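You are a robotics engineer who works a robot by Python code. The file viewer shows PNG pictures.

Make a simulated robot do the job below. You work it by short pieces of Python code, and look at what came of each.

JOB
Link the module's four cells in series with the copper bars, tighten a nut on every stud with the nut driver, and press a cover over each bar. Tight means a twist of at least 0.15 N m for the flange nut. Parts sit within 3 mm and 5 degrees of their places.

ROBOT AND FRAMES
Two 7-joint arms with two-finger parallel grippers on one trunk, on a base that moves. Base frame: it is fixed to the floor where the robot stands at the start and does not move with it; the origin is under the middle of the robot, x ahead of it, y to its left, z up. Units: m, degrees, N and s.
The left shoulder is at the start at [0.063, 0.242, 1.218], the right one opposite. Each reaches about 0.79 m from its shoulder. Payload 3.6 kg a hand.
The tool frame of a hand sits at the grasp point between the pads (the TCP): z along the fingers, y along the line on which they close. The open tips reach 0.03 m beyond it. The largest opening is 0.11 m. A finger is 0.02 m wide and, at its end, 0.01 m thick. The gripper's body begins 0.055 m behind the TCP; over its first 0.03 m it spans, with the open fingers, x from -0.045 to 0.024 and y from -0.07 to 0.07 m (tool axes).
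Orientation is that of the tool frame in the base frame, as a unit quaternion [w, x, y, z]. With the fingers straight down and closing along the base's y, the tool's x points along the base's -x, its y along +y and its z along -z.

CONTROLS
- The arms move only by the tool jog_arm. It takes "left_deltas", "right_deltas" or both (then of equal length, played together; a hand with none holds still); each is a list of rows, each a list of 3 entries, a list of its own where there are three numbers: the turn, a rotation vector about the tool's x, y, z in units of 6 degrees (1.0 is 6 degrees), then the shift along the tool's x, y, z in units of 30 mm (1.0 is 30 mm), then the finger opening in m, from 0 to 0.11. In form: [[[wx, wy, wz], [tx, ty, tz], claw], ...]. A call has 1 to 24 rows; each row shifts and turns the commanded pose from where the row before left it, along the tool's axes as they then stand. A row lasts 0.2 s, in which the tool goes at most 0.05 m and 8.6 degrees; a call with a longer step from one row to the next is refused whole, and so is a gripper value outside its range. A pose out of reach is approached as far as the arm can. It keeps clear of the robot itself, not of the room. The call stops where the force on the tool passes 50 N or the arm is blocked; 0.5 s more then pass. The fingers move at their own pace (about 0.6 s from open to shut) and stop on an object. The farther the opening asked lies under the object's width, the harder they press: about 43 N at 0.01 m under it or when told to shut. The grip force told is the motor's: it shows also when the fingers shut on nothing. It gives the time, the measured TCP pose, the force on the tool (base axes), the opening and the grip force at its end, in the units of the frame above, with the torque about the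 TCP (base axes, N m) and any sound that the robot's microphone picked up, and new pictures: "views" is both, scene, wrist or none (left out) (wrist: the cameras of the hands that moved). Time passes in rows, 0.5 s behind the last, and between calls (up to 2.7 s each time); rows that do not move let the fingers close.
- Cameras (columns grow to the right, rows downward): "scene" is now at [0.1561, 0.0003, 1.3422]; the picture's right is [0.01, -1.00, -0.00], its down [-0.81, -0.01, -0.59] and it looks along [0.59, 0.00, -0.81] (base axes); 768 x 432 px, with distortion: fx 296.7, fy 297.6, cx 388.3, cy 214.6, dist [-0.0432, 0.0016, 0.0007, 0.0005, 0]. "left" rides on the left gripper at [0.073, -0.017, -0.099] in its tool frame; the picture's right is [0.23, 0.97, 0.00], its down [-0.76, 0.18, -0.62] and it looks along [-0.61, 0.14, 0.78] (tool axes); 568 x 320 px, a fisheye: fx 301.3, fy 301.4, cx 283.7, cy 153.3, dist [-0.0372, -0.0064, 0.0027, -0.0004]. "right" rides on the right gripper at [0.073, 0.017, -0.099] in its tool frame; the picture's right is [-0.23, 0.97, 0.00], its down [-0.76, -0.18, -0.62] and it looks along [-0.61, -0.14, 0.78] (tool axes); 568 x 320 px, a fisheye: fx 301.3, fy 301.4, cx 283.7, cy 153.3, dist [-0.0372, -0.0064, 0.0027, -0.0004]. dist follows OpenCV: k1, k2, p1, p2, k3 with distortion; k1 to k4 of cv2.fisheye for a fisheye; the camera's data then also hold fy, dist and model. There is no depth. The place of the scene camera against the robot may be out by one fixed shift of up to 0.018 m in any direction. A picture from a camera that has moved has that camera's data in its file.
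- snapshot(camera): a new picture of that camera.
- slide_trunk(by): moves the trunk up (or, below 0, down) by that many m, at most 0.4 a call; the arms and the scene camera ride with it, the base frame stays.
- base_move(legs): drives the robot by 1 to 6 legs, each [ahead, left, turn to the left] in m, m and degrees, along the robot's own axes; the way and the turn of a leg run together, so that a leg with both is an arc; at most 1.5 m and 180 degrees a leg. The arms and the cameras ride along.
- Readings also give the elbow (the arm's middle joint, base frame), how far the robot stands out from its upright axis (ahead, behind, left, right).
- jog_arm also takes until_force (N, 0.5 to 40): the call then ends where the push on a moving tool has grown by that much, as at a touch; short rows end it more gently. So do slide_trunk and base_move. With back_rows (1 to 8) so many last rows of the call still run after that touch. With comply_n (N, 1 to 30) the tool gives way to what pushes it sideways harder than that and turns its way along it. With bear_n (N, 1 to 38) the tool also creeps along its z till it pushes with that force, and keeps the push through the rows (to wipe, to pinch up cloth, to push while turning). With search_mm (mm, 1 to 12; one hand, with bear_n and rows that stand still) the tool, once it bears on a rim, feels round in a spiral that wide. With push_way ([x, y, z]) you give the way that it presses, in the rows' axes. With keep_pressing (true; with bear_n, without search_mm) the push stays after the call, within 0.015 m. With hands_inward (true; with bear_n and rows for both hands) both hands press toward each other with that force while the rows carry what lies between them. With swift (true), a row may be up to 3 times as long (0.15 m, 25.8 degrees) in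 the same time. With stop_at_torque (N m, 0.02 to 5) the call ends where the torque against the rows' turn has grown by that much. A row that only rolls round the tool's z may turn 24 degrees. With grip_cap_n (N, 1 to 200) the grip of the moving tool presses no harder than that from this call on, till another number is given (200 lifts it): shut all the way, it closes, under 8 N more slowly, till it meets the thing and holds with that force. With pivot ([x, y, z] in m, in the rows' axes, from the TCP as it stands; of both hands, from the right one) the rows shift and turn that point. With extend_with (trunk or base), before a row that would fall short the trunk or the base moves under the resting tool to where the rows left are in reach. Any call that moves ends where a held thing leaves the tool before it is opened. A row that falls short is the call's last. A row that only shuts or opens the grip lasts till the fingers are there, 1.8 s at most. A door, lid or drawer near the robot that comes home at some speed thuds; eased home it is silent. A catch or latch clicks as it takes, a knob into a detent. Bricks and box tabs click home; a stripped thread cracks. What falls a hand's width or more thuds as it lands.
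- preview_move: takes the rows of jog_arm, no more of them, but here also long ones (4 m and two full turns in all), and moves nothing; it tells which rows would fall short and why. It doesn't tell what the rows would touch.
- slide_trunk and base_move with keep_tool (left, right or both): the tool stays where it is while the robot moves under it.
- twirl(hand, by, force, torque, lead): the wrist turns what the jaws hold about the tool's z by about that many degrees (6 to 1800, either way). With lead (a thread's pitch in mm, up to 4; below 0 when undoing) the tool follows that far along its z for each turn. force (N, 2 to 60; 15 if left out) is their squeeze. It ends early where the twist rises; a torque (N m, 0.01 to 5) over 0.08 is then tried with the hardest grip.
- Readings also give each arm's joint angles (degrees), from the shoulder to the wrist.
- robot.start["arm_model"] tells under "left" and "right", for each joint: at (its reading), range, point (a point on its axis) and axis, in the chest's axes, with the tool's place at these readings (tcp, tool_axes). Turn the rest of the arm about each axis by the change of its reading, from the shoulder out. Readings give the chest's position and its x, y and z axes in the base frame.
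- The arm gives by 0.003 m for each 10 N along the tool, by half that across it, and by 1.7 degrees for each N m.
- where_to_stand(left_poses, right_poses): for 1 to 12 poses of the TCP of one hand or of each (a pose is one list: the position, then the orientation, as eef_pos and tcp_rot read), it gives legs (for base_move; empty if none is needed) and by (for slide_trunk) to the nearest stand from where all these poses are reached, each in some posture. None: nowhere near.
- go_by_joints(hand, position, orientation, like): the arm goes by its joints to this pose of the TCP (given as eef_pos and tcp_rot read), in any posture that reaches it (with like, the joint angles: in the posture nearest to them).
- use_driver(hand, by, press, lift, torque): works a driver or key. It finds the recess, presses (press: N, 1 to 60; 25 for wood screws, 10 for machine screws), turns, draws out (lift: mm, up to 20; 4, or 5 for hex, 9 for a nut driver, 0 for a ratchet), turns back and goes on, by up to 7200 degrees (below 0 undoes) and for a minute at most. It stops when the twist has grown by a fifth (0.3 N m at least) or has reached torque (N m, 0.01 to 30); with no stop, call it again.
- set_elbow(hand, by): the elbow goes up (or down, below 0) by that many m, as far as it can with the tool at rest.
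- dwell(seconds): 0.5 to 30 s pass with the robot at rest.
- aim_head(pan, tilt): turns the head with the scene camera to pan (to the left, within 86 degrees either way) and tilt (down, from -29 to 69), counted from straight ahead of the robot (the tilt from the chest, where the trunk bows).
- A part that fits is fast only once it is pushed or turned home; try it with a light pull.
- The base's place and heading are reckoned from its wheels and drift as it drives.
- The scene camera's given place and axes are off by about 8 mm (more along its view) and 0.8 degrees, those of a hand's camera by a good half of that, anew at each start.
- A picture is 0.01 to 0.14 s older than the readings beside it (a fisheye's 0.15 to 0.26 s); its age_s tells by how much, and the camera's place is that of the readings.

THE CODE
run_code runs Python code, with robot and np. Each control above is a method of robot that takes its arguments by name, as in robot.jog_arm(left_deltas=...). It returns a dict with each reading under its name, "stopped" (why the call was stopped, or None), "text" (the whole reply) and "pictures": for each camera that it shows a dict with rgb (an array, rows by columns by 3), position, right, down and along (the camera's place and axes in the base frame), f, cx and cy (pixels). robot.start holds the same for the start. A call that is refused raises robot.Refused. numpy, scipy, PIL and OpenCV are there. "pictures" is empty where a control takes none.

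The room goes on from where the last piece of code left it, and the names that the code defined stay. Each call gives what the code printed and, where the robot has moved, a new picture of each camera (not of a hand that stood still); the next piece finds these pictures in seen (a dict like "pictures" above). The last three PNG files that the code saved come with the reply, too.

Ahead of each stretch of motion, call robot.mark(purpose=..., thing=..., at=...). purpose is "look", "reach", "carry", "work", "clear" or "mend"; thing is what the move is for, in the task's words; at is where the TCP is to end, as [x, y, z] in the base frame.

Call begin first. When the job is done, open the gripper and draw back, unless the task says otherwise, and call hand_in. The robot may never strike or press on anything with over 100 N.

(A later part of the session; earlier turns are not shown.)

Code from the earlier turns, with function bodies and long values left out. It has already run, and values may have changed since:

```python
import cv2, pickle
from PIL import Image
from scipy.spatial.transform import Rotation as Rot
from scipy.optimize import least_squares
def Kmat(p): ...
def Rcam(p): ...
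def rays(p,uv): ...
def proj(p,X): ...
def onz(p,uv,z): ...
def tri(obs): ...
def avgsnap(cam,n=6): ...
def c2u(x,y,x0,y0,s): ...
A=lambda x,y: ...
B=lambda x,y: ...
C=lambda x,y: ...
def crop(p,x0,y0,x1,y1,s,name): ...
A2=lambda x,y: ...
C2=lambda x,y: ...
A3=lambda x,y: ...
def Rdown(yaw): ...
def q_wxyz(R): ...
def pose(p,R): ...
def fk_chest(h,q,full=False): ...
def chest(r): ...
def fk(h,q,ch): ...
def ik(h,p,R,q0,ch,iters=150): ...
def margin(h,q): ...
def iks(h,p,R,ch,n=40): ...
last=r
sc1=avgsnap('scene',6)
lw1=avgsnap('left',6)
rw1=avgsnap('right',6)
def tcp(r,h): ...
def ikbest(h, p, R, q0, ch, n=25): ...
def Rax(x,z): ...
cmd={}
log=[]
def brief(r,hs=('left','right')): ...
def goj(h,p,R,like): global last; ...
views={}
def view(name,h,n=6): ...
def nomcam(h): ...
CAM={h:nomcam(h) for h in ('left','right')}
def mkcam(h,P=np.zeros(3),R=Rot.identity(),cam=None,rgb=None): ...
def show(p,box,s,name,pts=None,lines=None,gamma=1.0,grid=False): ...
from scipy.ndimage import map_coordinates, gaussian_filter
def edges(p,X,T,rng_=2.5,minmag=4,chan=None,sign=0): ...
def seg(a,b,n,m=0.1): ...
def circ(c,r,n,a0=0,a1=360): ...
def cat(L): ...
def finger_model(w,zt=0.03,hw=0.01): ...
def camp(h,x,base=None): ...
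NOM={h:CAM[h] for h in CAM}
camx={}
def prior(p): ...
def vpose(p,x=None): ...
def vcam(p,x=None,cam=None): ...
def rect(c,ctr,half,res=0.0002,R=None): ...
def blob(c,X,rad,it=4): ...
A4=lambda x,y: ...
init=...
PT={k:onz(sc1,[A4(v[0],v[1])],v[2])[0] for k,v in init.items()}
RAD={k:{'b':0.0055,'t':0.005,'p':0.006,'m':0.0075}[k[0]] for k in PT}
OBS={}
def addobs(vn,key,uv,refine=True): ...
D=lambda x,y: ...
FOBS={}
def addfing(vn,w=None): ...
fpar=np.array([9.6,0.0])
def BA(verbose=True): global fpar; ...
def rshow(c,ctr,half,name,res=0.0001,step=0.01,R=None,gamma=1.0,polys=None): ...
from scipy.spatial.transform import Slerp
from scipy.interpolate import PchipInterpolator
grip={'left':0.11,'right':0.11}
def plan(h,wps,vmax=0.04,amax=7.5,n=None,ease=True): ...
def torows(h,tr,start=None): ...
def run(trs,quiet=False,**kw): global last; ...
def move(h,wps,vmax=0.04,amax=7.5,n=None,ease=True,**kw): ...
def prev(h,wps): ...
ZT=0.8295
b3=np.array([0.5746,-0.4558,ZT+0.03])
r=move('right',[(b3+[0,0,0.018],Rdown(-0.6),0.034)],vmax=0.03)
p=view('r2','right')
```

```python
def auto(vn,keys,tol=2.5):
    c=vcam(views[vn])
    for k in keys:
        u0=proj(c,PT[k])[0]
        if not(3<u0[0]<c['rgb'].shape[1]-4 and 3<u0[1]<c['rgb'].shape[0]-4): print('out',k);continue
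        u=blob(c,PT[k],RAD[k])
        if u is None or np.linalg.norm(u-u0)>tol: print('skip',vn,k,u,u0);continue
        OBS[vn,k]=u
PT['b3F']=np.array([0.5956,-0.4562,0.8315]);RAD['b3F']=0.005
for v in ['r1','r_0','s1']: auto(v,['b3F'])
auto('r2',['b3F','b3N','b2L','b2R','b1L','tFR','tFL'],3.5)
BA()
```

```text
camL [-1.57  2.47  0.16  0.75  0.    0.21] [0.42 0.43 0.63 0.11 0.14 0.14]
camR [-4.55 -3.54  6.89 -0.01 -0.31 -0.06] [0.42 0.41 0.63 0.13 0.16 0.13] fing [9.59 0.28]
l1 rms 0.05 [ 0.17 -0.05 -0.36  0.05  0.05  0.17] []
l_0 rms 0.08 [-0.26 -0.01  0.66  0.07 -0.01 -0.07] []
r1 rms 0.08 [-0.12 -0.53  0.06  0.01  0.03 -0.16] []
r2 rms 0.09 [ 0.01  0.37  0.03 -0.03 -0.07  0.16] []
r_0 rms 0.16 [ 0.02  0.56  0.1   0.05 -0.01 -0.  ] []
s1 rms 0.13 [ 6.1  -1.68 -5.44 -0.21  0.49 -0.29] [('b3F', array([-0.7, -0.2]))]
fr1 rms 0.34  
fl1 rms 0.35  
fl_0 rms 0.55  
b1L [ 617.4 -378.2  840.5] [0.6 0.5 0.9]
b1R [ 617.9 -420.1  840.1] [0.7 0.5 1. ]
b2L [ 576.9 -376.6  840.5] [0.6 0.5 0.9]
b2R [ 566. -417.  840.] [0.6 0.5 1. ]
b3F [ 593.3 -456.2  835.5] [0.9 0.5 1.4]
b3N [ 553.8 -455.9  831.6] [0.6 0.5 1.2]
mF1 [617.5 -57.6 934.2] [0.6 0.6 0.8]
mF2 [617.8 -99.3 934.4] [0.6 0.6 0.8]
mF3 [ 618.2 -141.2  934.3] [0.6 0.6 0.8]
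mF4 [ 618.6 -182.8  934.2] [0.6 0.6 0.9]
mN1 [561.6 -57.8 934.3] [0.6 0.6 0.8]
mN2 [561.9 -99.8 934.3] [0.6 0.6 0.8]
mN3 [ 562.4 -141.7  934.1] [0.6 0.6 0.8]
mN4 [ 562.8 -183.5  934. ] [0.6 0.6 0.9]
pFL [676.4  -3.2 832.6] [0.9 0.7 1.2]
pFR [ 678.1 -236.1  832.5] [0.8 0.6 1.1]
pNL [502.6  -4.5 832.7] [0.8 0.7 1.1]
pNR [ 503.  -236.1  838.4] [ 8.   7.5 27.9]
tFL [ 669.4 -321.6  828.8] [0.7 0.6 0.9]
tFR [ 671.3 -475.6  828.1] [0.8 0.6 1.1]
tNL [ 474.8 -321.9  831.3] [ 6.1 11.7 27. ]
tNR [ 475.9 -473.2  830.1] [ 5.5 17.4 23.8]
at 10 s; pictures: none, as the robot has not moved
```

```python
OBS.pop(('s1','b3F'));BA(False);print(PT['b3F'],PT['b3N'])
c=vcam(views['r2']);hs=onz(c,[OBS['r2','b3F'],OBS['r2','b3N']],PT['b3N'][2]);print(hs)
off=views['r2']['x'][:3]*1e-3
ctr=hs.mean(0)-off;yaw=np.degrees(np.arctan2(*(hs[0]-hs[1])[[1,0]]))-views['r2']['x'][5];print(ctr,yaw)
g=np.array([ctr[0],ctr[1],ZT+0.03])
move('right',[(g+[0,0,0.013],Rdown(yaw),0.028),(g+[0,0,0.003],None,0.028)],n=3)
r=move('right',[(g+[0,0,-0.003],None)],n=8,ease=False,until_force=2.5)
print(r['text'][:400])
p=view('r3','right');show(p,(134,0,434,200),4.5,'a.png');
```

```text
camL [-1.59  2.5   0.16  0.76  0.01  0.22] [0.42 0.43 0.63 0.11 0.14 0.14]
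camR [-4.5  -3.5   6.97  0.01 -0.35 -0.05] [0.42 0.41 0.63 0.13 0.16 0.13] fing [9.59 0.26]
l1 rms 0.05 [ 0.16 -0.06 -0.34  0.04  0.05  0.16] []
l_0 rms 0.08 [-0.27 -0.04  0.79  0.05 -0.01 -0.08] []
r1 rms 0.04 [-0.09 -0.5  -0.02 -0.01  0.02 -0.16] []
r2 rms 0.06 [-0.01  0.36  0.04 -0.02 -0.1   0.13] []
r_0 rms 0.09 [0.05 0.56 0.15 0.05 0.02 0.02] []
s1 rms 0.08 [ 6.09 -1.46 -5.2  -0.25  0.5  -0.31] []
fr1 rms 0.34  
fl1 rms 0.35  
fl_0 rms 0.54  
[ 0.5953 -0.4565  0.8324] [ 0.5536 -0.4559  0.8321]
[[ 0.5954 -0.4565  0.8321]
 [ 0.5536 -0.4559  0.8321]]
[ 0.5745 -0.4566  0.8321] -1.0116095511514334
t 10.8 stopped None
right [ 0.5742 -0.4555  0.862 ] | meas-cmd [-0.3  1.1 -0.5] mm [0.  0.1 0.1] deg F [-0.2, -0.2, 0.1] M [0.03, -0.01, 0.01] w 0.028 gf 0.1 q [51.7, 70.6, -69.7, 114.7, 94.2, -90.4, 71.9]
   right joints allow a turn about the tool's z of : [100.0, -240.0]
t 13.0 stopped stopped in row 8 (right hand): the force on the tool changed by as much as was asked; the commanded pose now lies on the row's line, as far along as the tool got
right [ 0.5759 -0.4573  0.8584] | meas-cmd [ 1.4 -0.7  1.9] mm [0.  0.1 0.1] deg F [-1.5, 0.5, 1.0] M [0.02, 0.0, 0.0] w 0.0281 gf 0.1 q [51.3, 70.4, -69.8, 114.1, 93.5, -89.7, 71.5]
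   right joints allow a turn about the tool's z of : [100.0, -240.0]
   stopped in row 8 (right hand) : the force on the tool changed by as much as was asked; the commanded pose now lies on the row's line, as far along as the tool got
t: 13.0
left_eef_pos: [0.5805, 0.09, 1.0292]
left_tcp_rot: [0.422, 0.569, -0.565, 0.423]
left_wrist_force: [-0.4, 0.0, 0.3]
left_moment: [0.0, -0.01, -0.02]
left_grip_width: 0.1099
left_finger_force: 0.0
left_joint angles: [42.5, 72.7, -53.4, 115.5, -50.4, 58.3, -102.3]
left_elbow: [0.3423, 0.4313, 1.1356]
right_eef_pos: [0.5759, -0.4573, 0.8584]
right_tcp_rot: [-0.001, 0.008, 1.0, 0.0]
right_wris
at 13 s; pictures: scene, right, a.png
```

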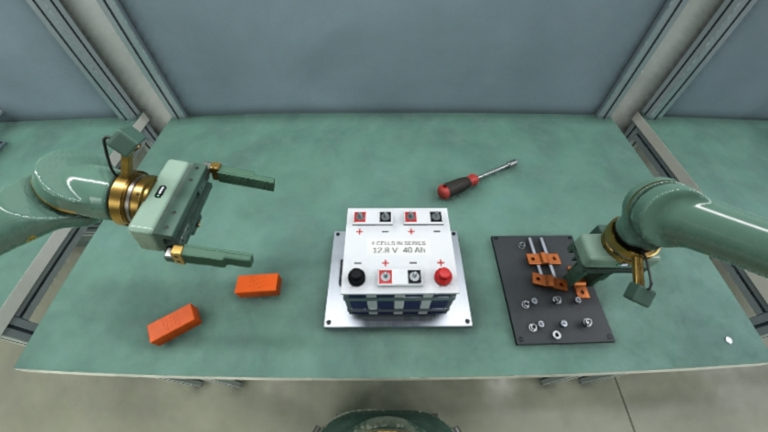

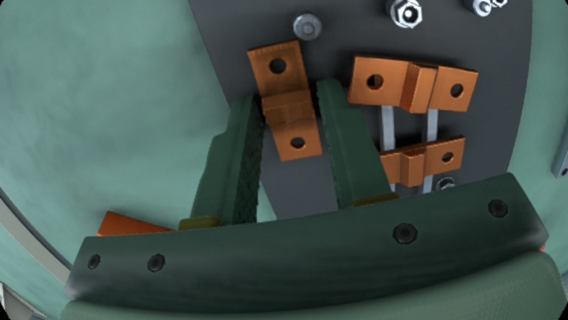

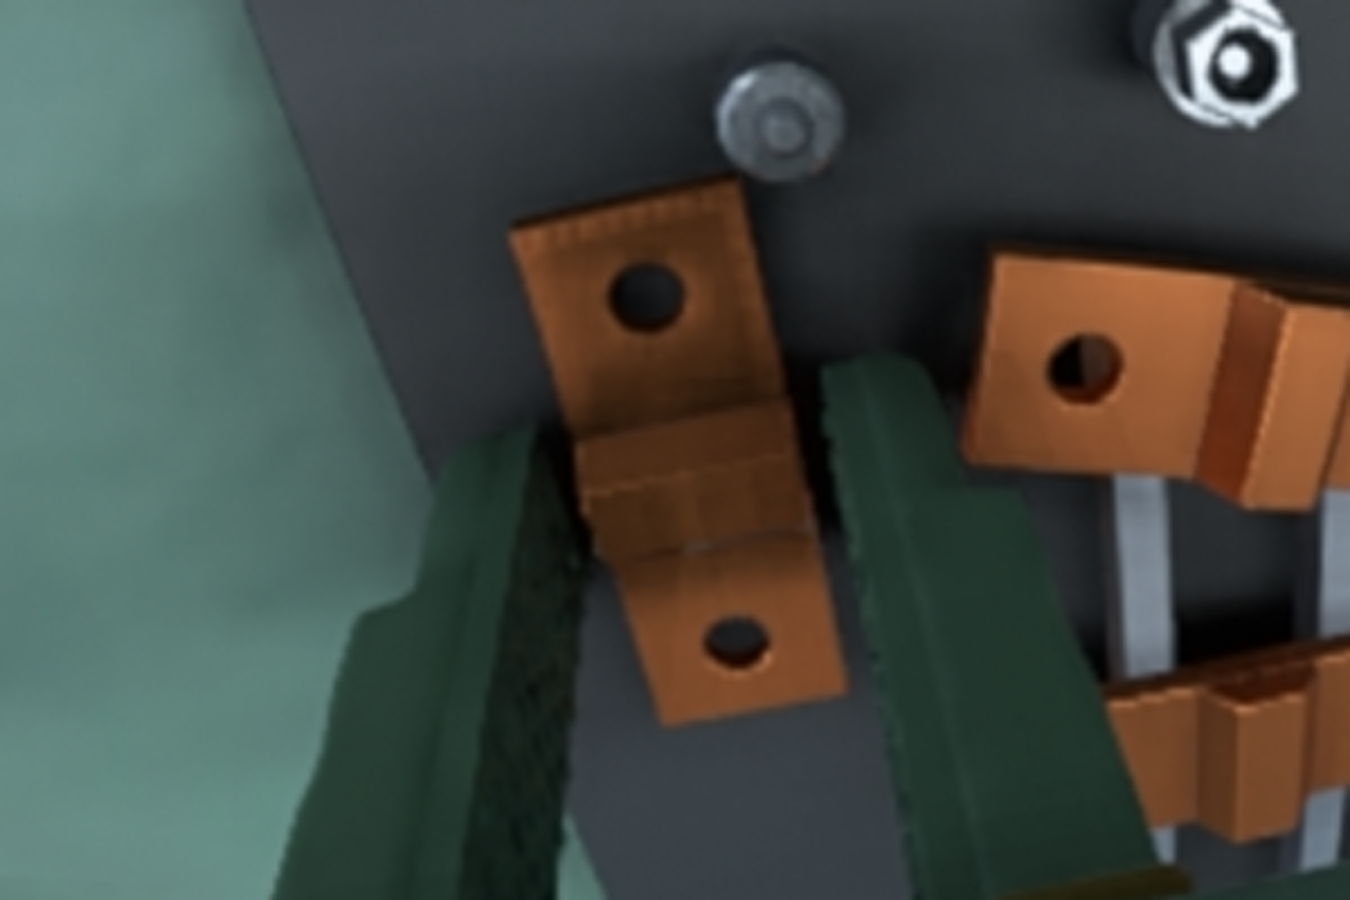

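```python
def readings(p):
    h=p['hand'];Rt=Rot.from_matrix(Rcam(p))*NOM[h][1].inv();Pt=p['position']-Rt.apply(NOM[h][0])
    return np.array([p['meas'][0],Pt,p['fk'][0]])
for v in ['r1','r2','r3']: print(v,((readings(views[v])-views[v]['cmd'][0])*1e3).round(1).tolist())
p=views['r3'];p['P0']=(np.r_[cmd['right'][0][:2],0.8585],cmd['right'][1],np.array([0.6,0.6,1.0]),0.15)
auto('r3',['b3F','b3N','b2L','b2R','b1L'],3.5)
BA(False);print(vpose(p)[0]);print({k:PT[k] for k in ['b3F','b3N','b2L','b2R']})
c,uv=addfing('r3');BA(False);show(c,(184,50,384,220),6,'a.png',uv,gamma=0.6);
```

```text
r1 [[1.2, 1.1, 0.1], [0.8, 3.1, 0.3], [0.4, 0.6, 0.4]]
r2 [[-0.6, -0.6, -2.1], [0.0, 1.2, -1.7], [-1.4, 0.3, -0.5]]
r3 [[1.4, -0.7, 1.9], [-0.4, 2.1, 1.3], [-0.3, 0.2, 2.3]]
camL [-1.58  2.51  0.15  0.76  0.01  0.22] [0.42 0.43 0.63 0.11 0.14 0.14]
camR [-4.57 -3.45  6.89  0.03 -0.3  -0.04] [0.41 0.4  0.63 0.12 0.16 0.12] fing [9.59 0.28]
l1 rms 0.05 [ 0.15 -0.05 -0.39  0.06  0.06  0.16] []
l_0 rms 0.08 [-0.29 -0.13  0.73  0.06  0.   -0.1 ] []
r1 rms 0.05 [-0.23 -0.59 -0.08 -0.01  0.04 -0.19] []
r2 rms 0.06 [-0.24  0.2  -0.14 -0.   -0.1   0.1 ] []
r3 rms 0.04 [ 0.41  0.3   0.77 -0.03 -0.    0.07] []
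r_0 rms 0.09 [0.02 0.42 0.28 0.05 0.01 0.01] []
s1 rms 0.08 [ 6.07 -1.5  -5.19 -0.24  0.52 -0.33] []
fr1 rms 0.34  
fl1 rms 0.35  
fl_0 rms 0.54  
[ 0.5749 -0.4563  0.8593]
{'b3F': array([ 0.5952, -0.4567,  0.8319]), 'b3N': array([ 0.5534, -0.456 ,  0.8318]), 'b2L': array([ 0.5766, -0.3769,  0.8406]), 'b2R': array([ 0.5656, -0.4173,  0.8403])}
camL [-1.4   2.58 -0.06  0.77 -0.    0.26] [0.3  0.42 0.34 0.11 0.14 0.14]
camR [-4.51 -2.7   6.67  0.17 -0.31  0.14] [0.31 0.26 0.4  0.1  0.16 0.09] fing [9.59 0.48]
l1 rms 0.05 [ 0.32 -0.1  -0.42  0.06  0.04  0.15] []
l_0 rms 0.08 [-0.1  -0.06  0.68  0.07 -0.   -0.11] []
r1 rms 0.05 [-0.25 -0.41 -0.13  0.01  0.04 -0.15] []
r2 rms 0.06 [-0.29  0.09 -0.14  0.01 -0.09  0.14] []
r3 rms 0.04 [ 0.35  0.15  0.81 -0.03 -0.    0.09] []
r_0 rms 0.10 [-0.27  0.81  0.49  0.12  0.01  0.1 ] []
s1 rms 0.08 [ 6.08 -1.22 -5.12 -0.25  0.49 -0.38] []
fr1 rms 0.40  
fl1 rms 0.36  
fl_0 rms 0.54  
fr3 rms 0.62
at 13 s; pictures: a.png
```

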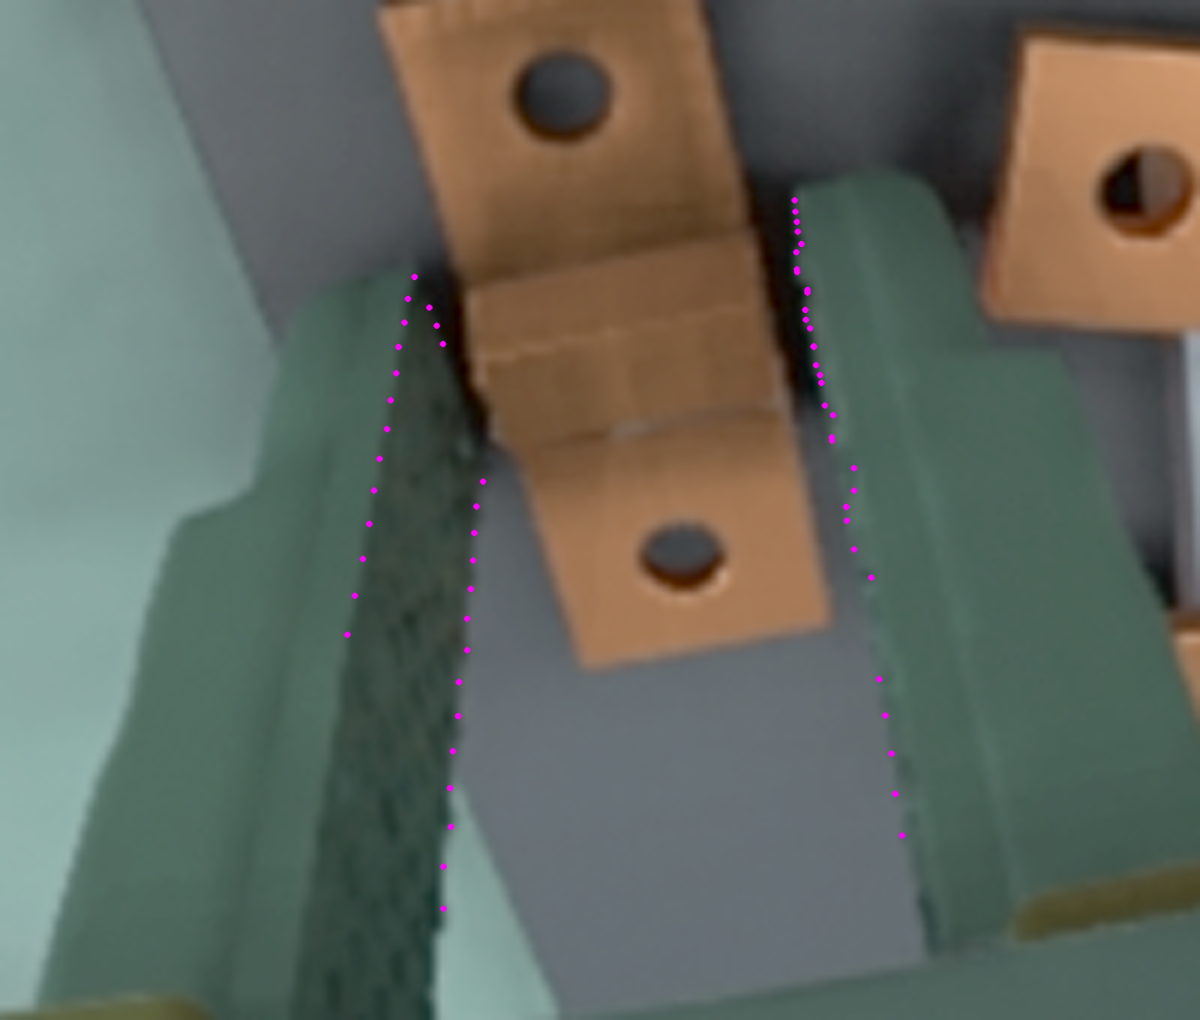

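```python
FOBS.pop('r3');BA(False)
cmd['right']=(np.r_[cmd['right'][0][:2],0.8590],cmd['right'][1])
P,R=cmd['right']
r=run({'right':[(P+[0,0,0.0007],R,0.028),(P+[0,0,0.0007],R,0.010)]})
p=view('g1','right',4);show(p,(184,20,384,190),6,'a.png');
assert 0.018<r['right_grip_width']<0.024
yawM=90+np.degrees(np.arctan2(PT['mF4'][0]-PT['mF1'][0]+PT['mN4'][0]-PT['mN1'][0],-(PT['mF4'][1]-PT['mF1'][1]+PT['mN4'][1]-PT['mN1'][1])));print(yawM)
robot.mark(purpose="carry",thing="copper bar",at=[0.643,-0.162,0.972])
r=move('right',[(P+[0,0,0.03],R),([0.585,-0.41,0.97],Rdown(20)),([0.62,-0.29,1.02],Rdown(60)),([0.643,-0.162,1.005],Rdown(yawM))])
p=view('r4','right');show(p,(84,0,484,220),3.5,'b.png');
```

```text
camL [-1.58  2.51  0.15  0.76  0.01  0.22] [0.42 0.43 0.63 0.11 0.14 0.14]
camR [-4.57 -3.45  6.89  0.03 -0.3  -0.04] [0.41 0.4  0.63 0.12 0.16 0.12] fing [9.59 0.28]
l1 rms 0.05 [ 0.15 -0.05 -0.39  0.06  0.06  0.16] []
l_0 rms 0.08 [-0.29 -0.13  0.73  0.06  0.   -0.1 ] []
r1 rms 0.05 [-0.23 -0.59 -0.08 -0.01  0.04 -0.19] []
r2 rms 0.06 [-0.24  0.2  -0.14 -0.   -0.1   0.1 ] []
r3 rms 0.04 [ 0.41  0.3   0.77 -0.03 -0.    0.07] []
r_0 rms 0.09 [0.02 0.42 0.28 0.05 0.01 0.01] []
s1 rms 0.08 [ 6.07 -1.5  -5.19 -0.24  0.52 -0.33] []
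fr1 rms 0.34  
fl1 rms 0.35  
fl_0 rms 0.54  
t 13.6 stopped None
right [ 0.5752 -0.4561  0.8593] | meas-cmd [ 0.7  0.5 -0.4] mm [0.  0.1 0.1] deg F [0.3, 0.8, -0.3] M [0.01, -0.01, -0.04] w 0.0211 gf 43.0 q [51.3, 70.5, -69.8, 114.4, 93.6, -89.8, 71.6]
   right joints allow a turn about the tool's z of : [100.0, -240.0]
90.48481949139052
t 17.1 stopped None
right [ 0.6438 -0.161   1.0046] | meas-cmd [ 0.8  1.  -0.4] mm [ 0.2  0.  -0.2] deg F [-0.8, 0.1, 0.0] M [-0.01, 0.03, 0.02] w 0.0211 gf 43.1 q [76.2, 20.1, -69.8, 101.7, 122.5, -133.8, 34.9]
   right joints allow a turn about the tool's z of : [190.0, -220.0]
at 17 s; pictures: scene, right, a.png, b.png
```

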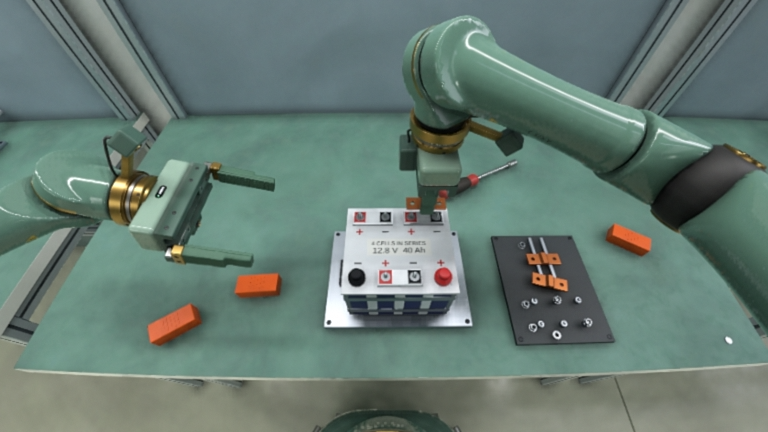

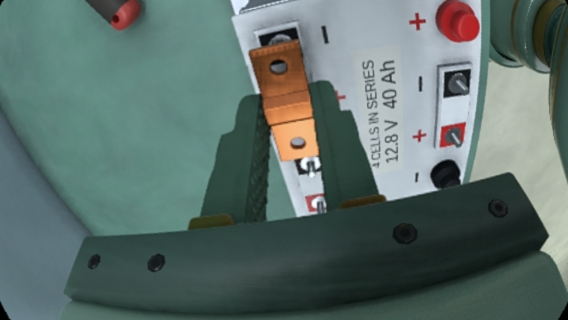

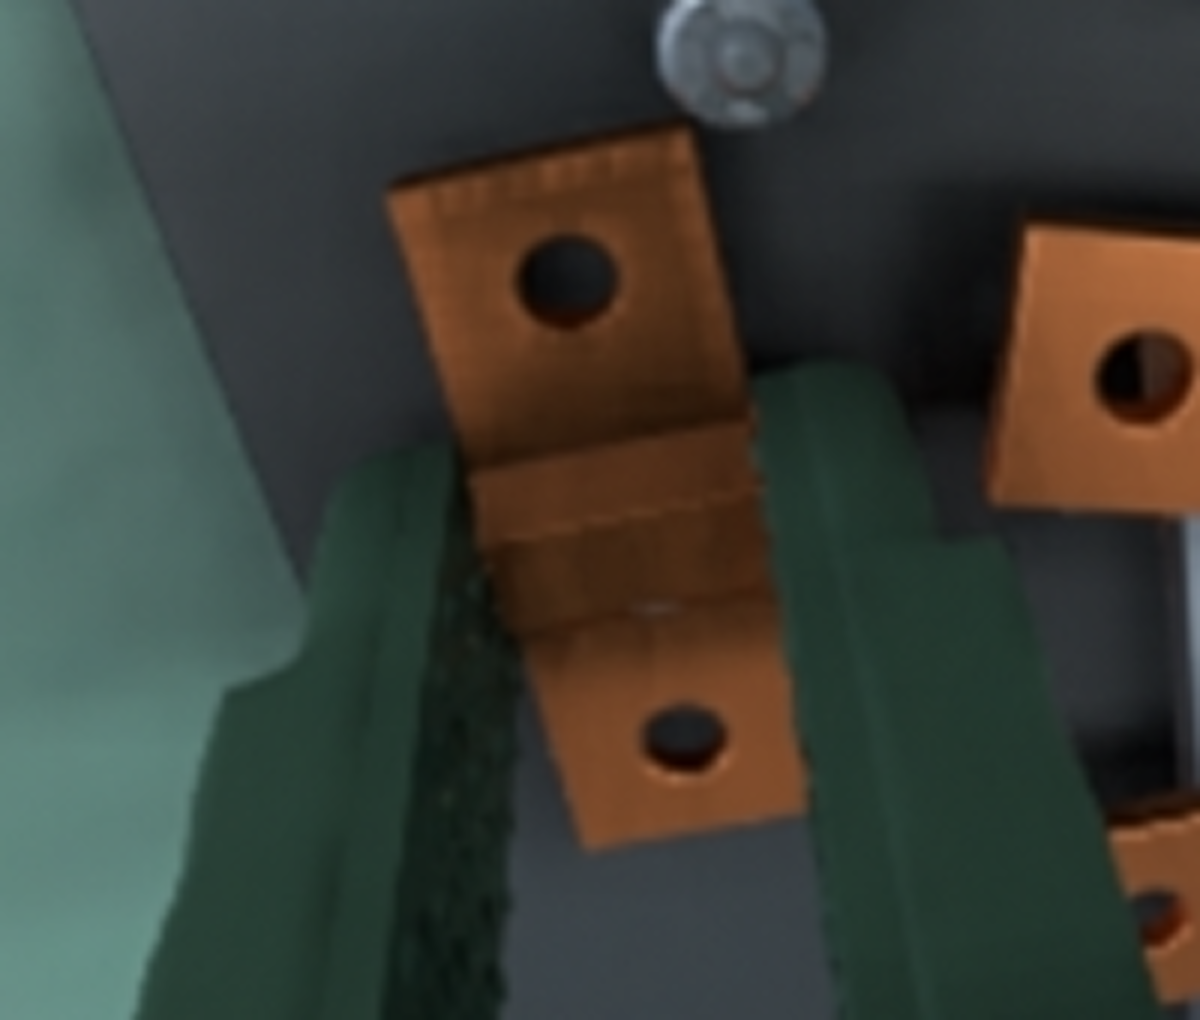

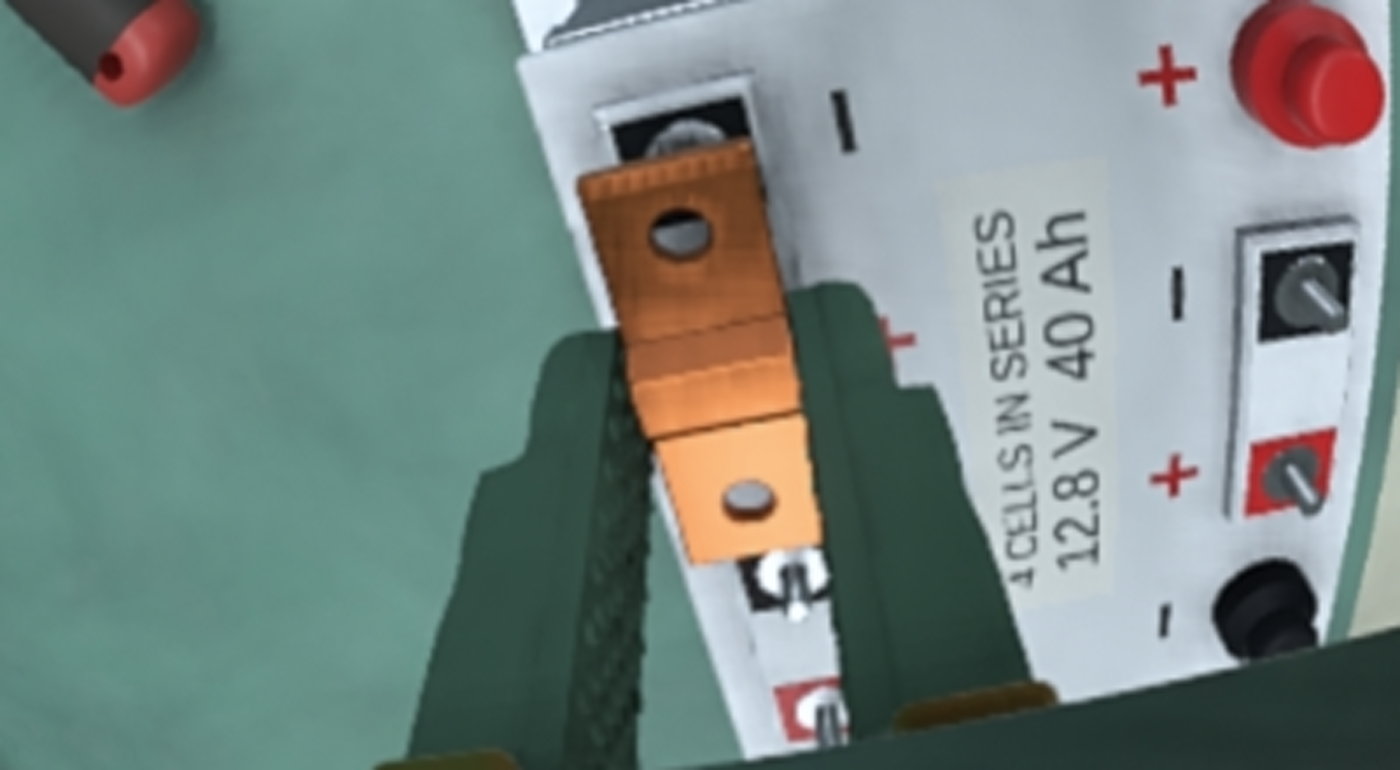

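```python
auto('r4',['mF4','mN4','mN3','mN2','mN1'],4)
BA(False)
def modframe():
    ks=['mF1','mF2','mF3','mF4','mN1','mN2','mN3','mN4'];Lc=np.array([[sx*0.028,y,0] for sx in(1,-1) for y in (0.063,0.021,-0.021,-0.063)])
    Q=np.array([PT[k] for k in ks]);o=Q.mean(0)
    R,_=Rot.align_vectors(Q-o,Lc);print('module',o,R.as_rotvec(degrees=True),(R.inv().apply(Q-o)*1e3).round(2).tolist())
    return o,Rot.from_euler('z',R.as_rotvec()[2])
MO,MR=modframe()
ims=[rshow(vcam(views[v]),MO+[0,0,0.004],(0.07,0.09),v+'.png',res=0.00015,R=MR) for v in ['r4','l1','s1']]
```

```text
skip r4 mF4 [324.5475  34.2032] [322.7105  29.4502]
skip r4 mN4 [417.1249  21.2046] [415.4379  16.8652]
skip r4 mN3 [419.9938  83.5341] [418.3177  79.7068]
camL [-1.41  2.39 -0.27  0.74  0.03  0.19] [0.44 0.42 0.69 0.11 0.14 0.14]
camR [-4.51 -3.4   6.46  0.03 -0.2  -0.04] [0.43 0.4  0.67 0.12 0.15 0.12] fing [9.62 0.61]
l1 rms 0.05 [-0.2  -0.04 -0.19  0.07  0.1   0.16] []
l_0 rms 0.09 [-0.29  0.3   0.92  0.06  0.02 -0.1 ] []
r1 rms 0.05 [-0.2  -0.4   0.04  0.02  0.03 -0.18] []
r2 rms 0.06 [-0.33  0.42 -0.14  0.02 -0.11  0.11] []
r3 rms 0.04 [ 0.3   0.53  0.76 -0.02 -0.01  0.07] []
r4 rms 0.14 [ 0.47 -0.77 -0.58 -0.09 -0.08 -0.06] []
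r_0 rms 0.10 [ 0.2   0.22  0.8   0.09 -0.03  0.03] []
s1 rms 0.08 [ 6.11 -1.1  -4.43 -0.23  0.57 -0.33] []
fr1 rms 0.34  
fl1 rms 0.35  
fl_0 rms 0.54  
module [ 0.5896 -0.1202  0.9347] [ 0.0959 -0.0281  0.502 ] [[28.0, 62.63, -0.16], [27.9, 20.91, 0.09], [27.88, -20.98, 0.03], [27.91, -62.66, 0.05], [-28.04, 62.8, -0.03], [-27.9, 21.1, 0.19], [-27.89, -20.98, -0.02], [-27.86, -62.82, -0.15]]
at 17 s; pictures: r4.png, l1.png, s1.png
```

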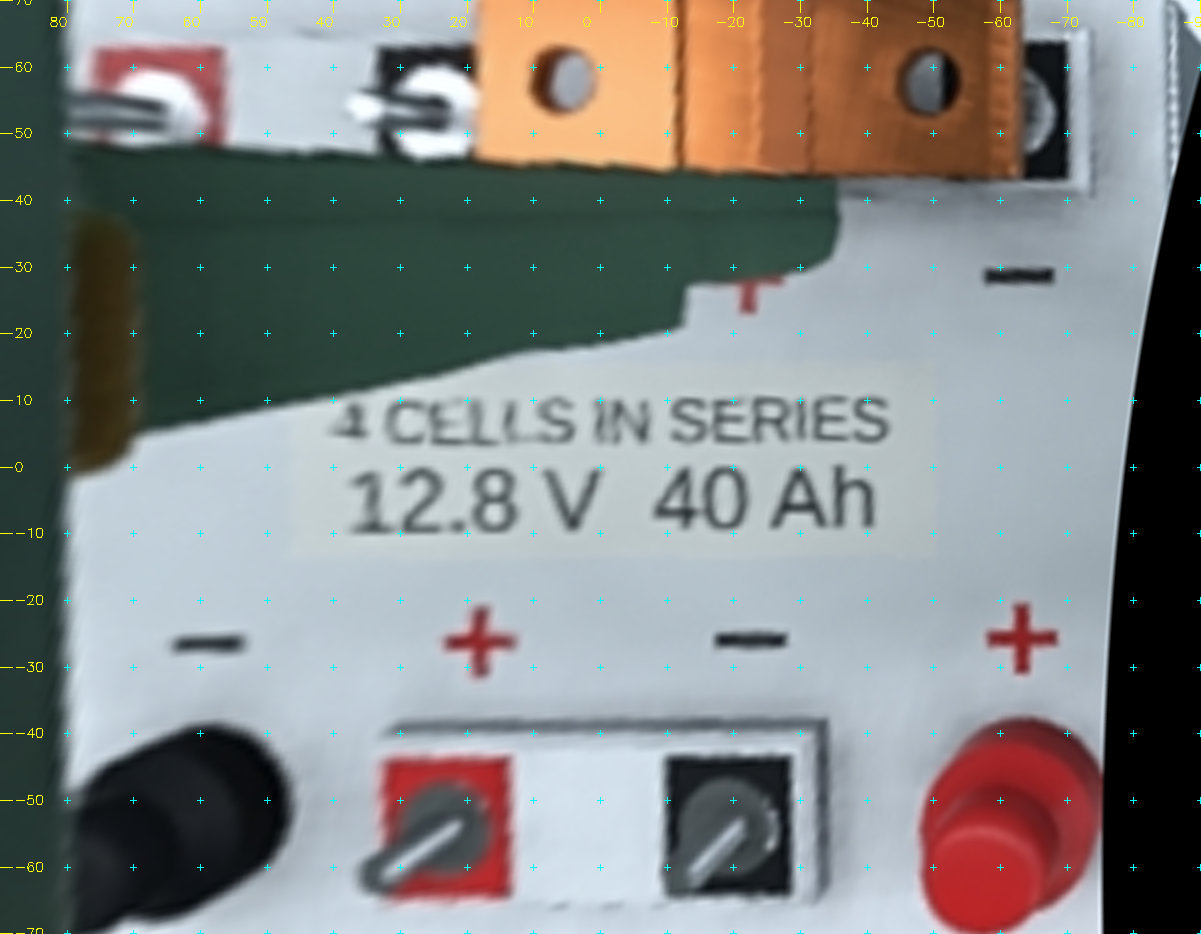

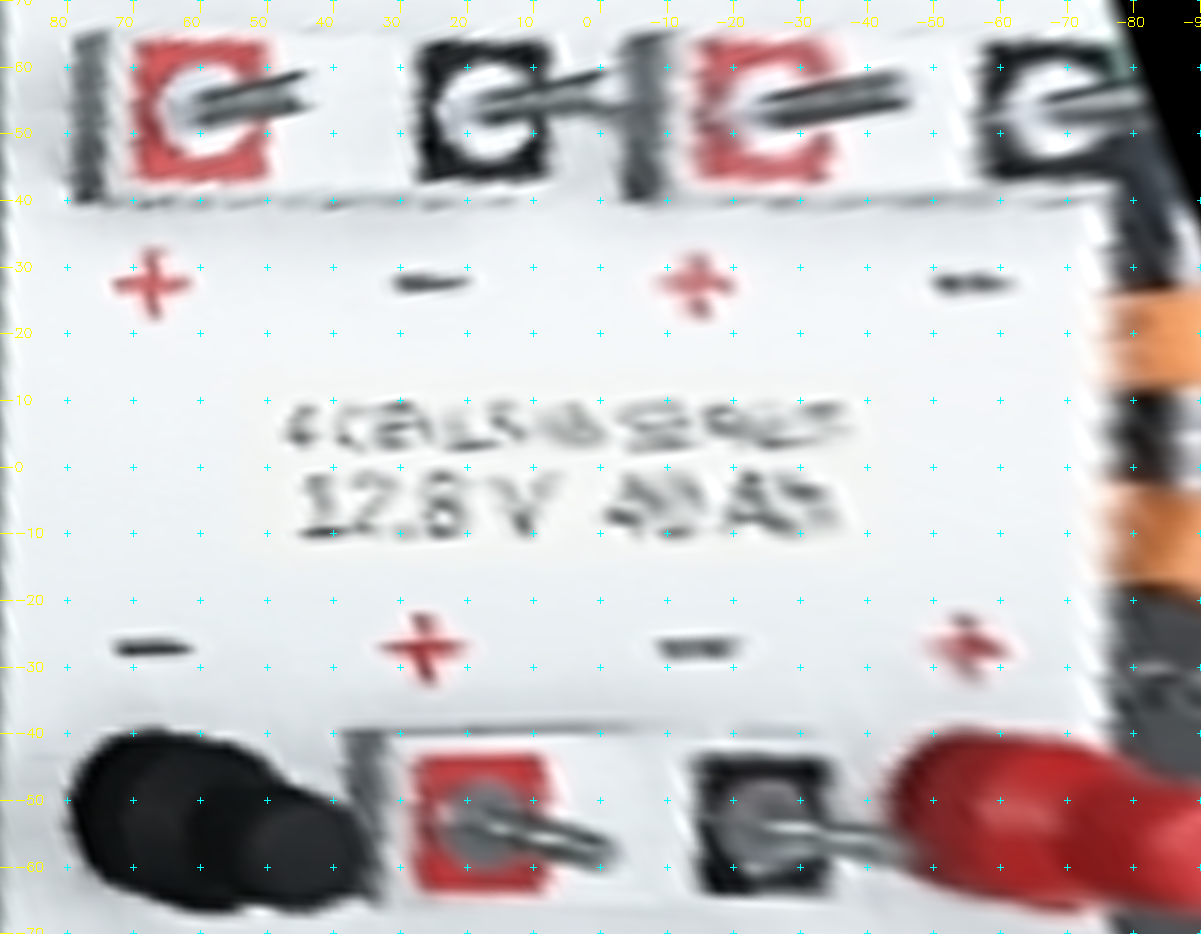

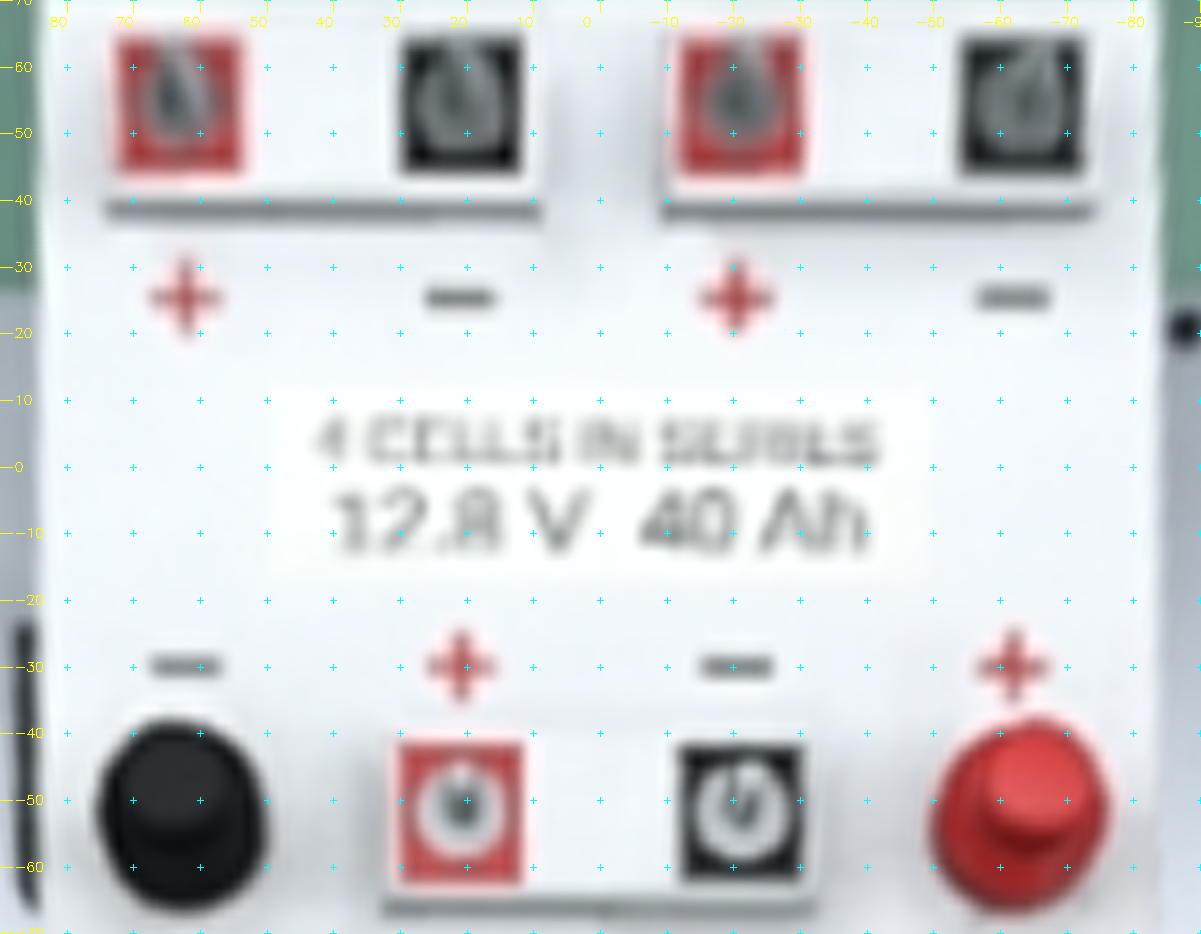

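```python
auto('r4',['mF4','mN4','mN3','mN2','mN1'],6)
BA(False);MO,MR=modframe()
print(((readings(views['r4'])-views['r4']['cmd'][0])*1e3).round(1).tolist())
MK={'mF1':(1,3),'mF2':(1,1),'mF3':(1,-1),'mF4':(1,-3),'mN1':(-1,3),'mN2':(-1,1),'mN3':(-1,-1),'mN4':(-1,-3)}
ST={'F1':(1,3),'F2':(1,1),'F3':(1,-1),'F4':(1,-3),'N2':(-1,1),'N3':(-1,-1)}
mp=np.array([28.0,53.3,5.5,10.3,9.3]) # mark x, stud x, square height, half sizes
def markL(k,mp): return np.array([MK[k][0]*mp[0]*1e-3,MK[k][1]*0.021,0])
def sqL(k,mp,n=6):
    c=np.array([ST[k][0]*mp[1]*1e-3,ST[k][1]*0.021,mp[2]*1e-3]);a=mp[3]*1e-3;b=mp[4]*1e-3
    C=[c+[a,b,0],c+[a,-b,0],c+[-a,-b,0],c+[-a,b,0]]
    return cat([seg(C[i],C[(i+1)%4],n,0.12) for i in range(4)])
use={'r4':['N2','N3'],'l1':['F1','F2','N2','N3'],'s1':list(ST),'l_0':['F1','F2','F3','F4']}
def camx6(c0,x):
    M=(Rot.from_rotvec(np.radians(x[3:]))*Rot.from_matrix(Rcam(c0))).as_matrix();d=dict(c0);d.update(position=c0['position']+x[:3]*1e-3,right=M[:,0],down=M[:,1],along=M[:,2]);return d
C0={v:vcam(views[v]) for v in use};x=np.r_[mp,np.zeros(6*len(use))]
for it in range(4):
    E={}
    for j,v in enumerate(use):
        c=camx6(C0[v],x[5+6*j:11+6*j]);X,T=cat([sqL(k,x[:5]) for k in use[v]])
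        E[v]=edges(c,MO+MR.apply(X),MR.apply(T),2 if it<2 else 1.2,15,chan=[0,0.5,0.5])
    def f(x,sp=False):
        R=[]
        for j,v in enumerate(use):
            xv=x[5+6*j:11+6*j];c=camx6(C0[v],xv);X,T=cat([sqL(k,x[:5]) for k in use[v]]);i,uv,n,mg=E[v]
            R.append(((proj(c,MO+MR.apply(X[i]))-uv)*n).sum(1)/0.4)
            ks=[k for k in MK if (v,k) in OBS]
            R.append((proj(c,[MO+MR.apply(markL(k,x[:5])) for k in ks])-np.array([OBS[v,k] for k in ks])).ravel()/0.15)
            R.append(np.r_[xv[:3]/2,xv[3:]/0.25])
        return R if sp else np.concatenate(R)
    s=least_squares(f,x,loss='soft_l1');x=s.x
print(x[:5],np.sqrt(np.diag(np.linalg.inv(s.jac.T@s.jac)))[:5]);print(x[5:].reshape(-1,6));print([round(float(np.std(a)),2) for a in f(x,True)])
mp=x[:5]
CM={v:camx6(C0[v],x[5+6*j:11+6*j]) for j,v in enumerate(use)}
def studW(k,z=0): return MO+MR.apply([ST[k][0]*mp[1]*1e-3,ST[k][1]*0.021,z])
def ringsW(k,spec): return [circ(studW(k,z),r,24)[0][list(range(24))+[0]] for z,r in spec]
spec=[(mp[2]*1e-3,0.007),(0.019,0.0025)]
show(CM['r4'],(425,55,485,155),10,'a.png',lines=[proj(CM['r4'],L) for k in ST for L in ringsW(k,spec)]);
show(CM['l1'],(190,0,350,85),9,'b.png',lines=[proj(CM['l1'],L) for k in ST for L in ringsW(k,spec)]);
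```

```text
camL [-1.21  2.38 -0.58  0.75  0.02  0.2 ] [0.48 0.42 0.77 0.11 0.13 0.13]
camR [-4.29 -3.2   6.19  0.06 -0.24  0.02] [0.45 0.4  0.74 0.12 0.14 0.11] fing [9.64 0.88]
l1 rms 0.05 [-0.27  0.03 -0.24  0.06  0.1   0.16] []
l_0 rms 0.09 [-0.26  0.62  0.76  0.05  0.01 -0.09] []
r1 rms 0.05 [-0.21 -0.32 -0.    0.02  0.03 -0.15] []
r2 rms 0.06 [-0.24  0.44 -0.21  0.02 -0.09  0.14] []
r3 rms 0.04 [ 0.39  0.54  0.69 -0.03 -0.    0.09] []
r4 rms 0.08 [ 0.41 -1.72 -0.34 -0.05 -0.05 -0.25] []
r_0 rms 0.10 [ 0.06  0.39  0.91  0.08 -0.02  0.08] []
s1 rms 0.07 [ 5.92 -0.76 -4.32 -0.25  0.55 -0.32] []
fr1 rms 0.34  
fl1 rms 0.35  
fl_0 rms 0.54  
module [ 0.5896 -0.1199  0.9348] [ 0.0571 -0.0278  0.5369] [[28.03, 62.63, -0.12], [27.92, 20.91, 0.11], [27.89, -21.0, 0.03], [28.0, -62.64, -0.01], [-28.02, 62.78, -0.05], [-27.98, 20.96, 0.1], [-27.93, -20.91, 0.05], [-27.91, -62.73, -0.1]]
[[0.8, 1.0, -0.4], [-0.1, 2.5, -3.0], [-0.2, 1.4, -1.5]]
[27.9959 53.0019  6.1864 10.3859  9.3376] [0.0512 0.0846 0.0999 0.0442 0.0468]
[[-0.5827 -0.7536  0.3623  0.0789 -0.1389 -0.1799]
 [ 0.1146  0.8452  0.1024 -0.0612  0.106   0.058 ]
 [-0.6894 -0.0073  1.894   0.0052  0.037   0.017 ]
 [-0.8622  0.1536  1.5906 -0.0403 -0.0556  0.0458]]
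[0.43, 0.3, 0.37, 0.9, 0.44, 0.23, 0.35, 0.52, 0.39, 0.53, 0.61, 0.39]
at 17 s; pictures: a.png, b.png
```

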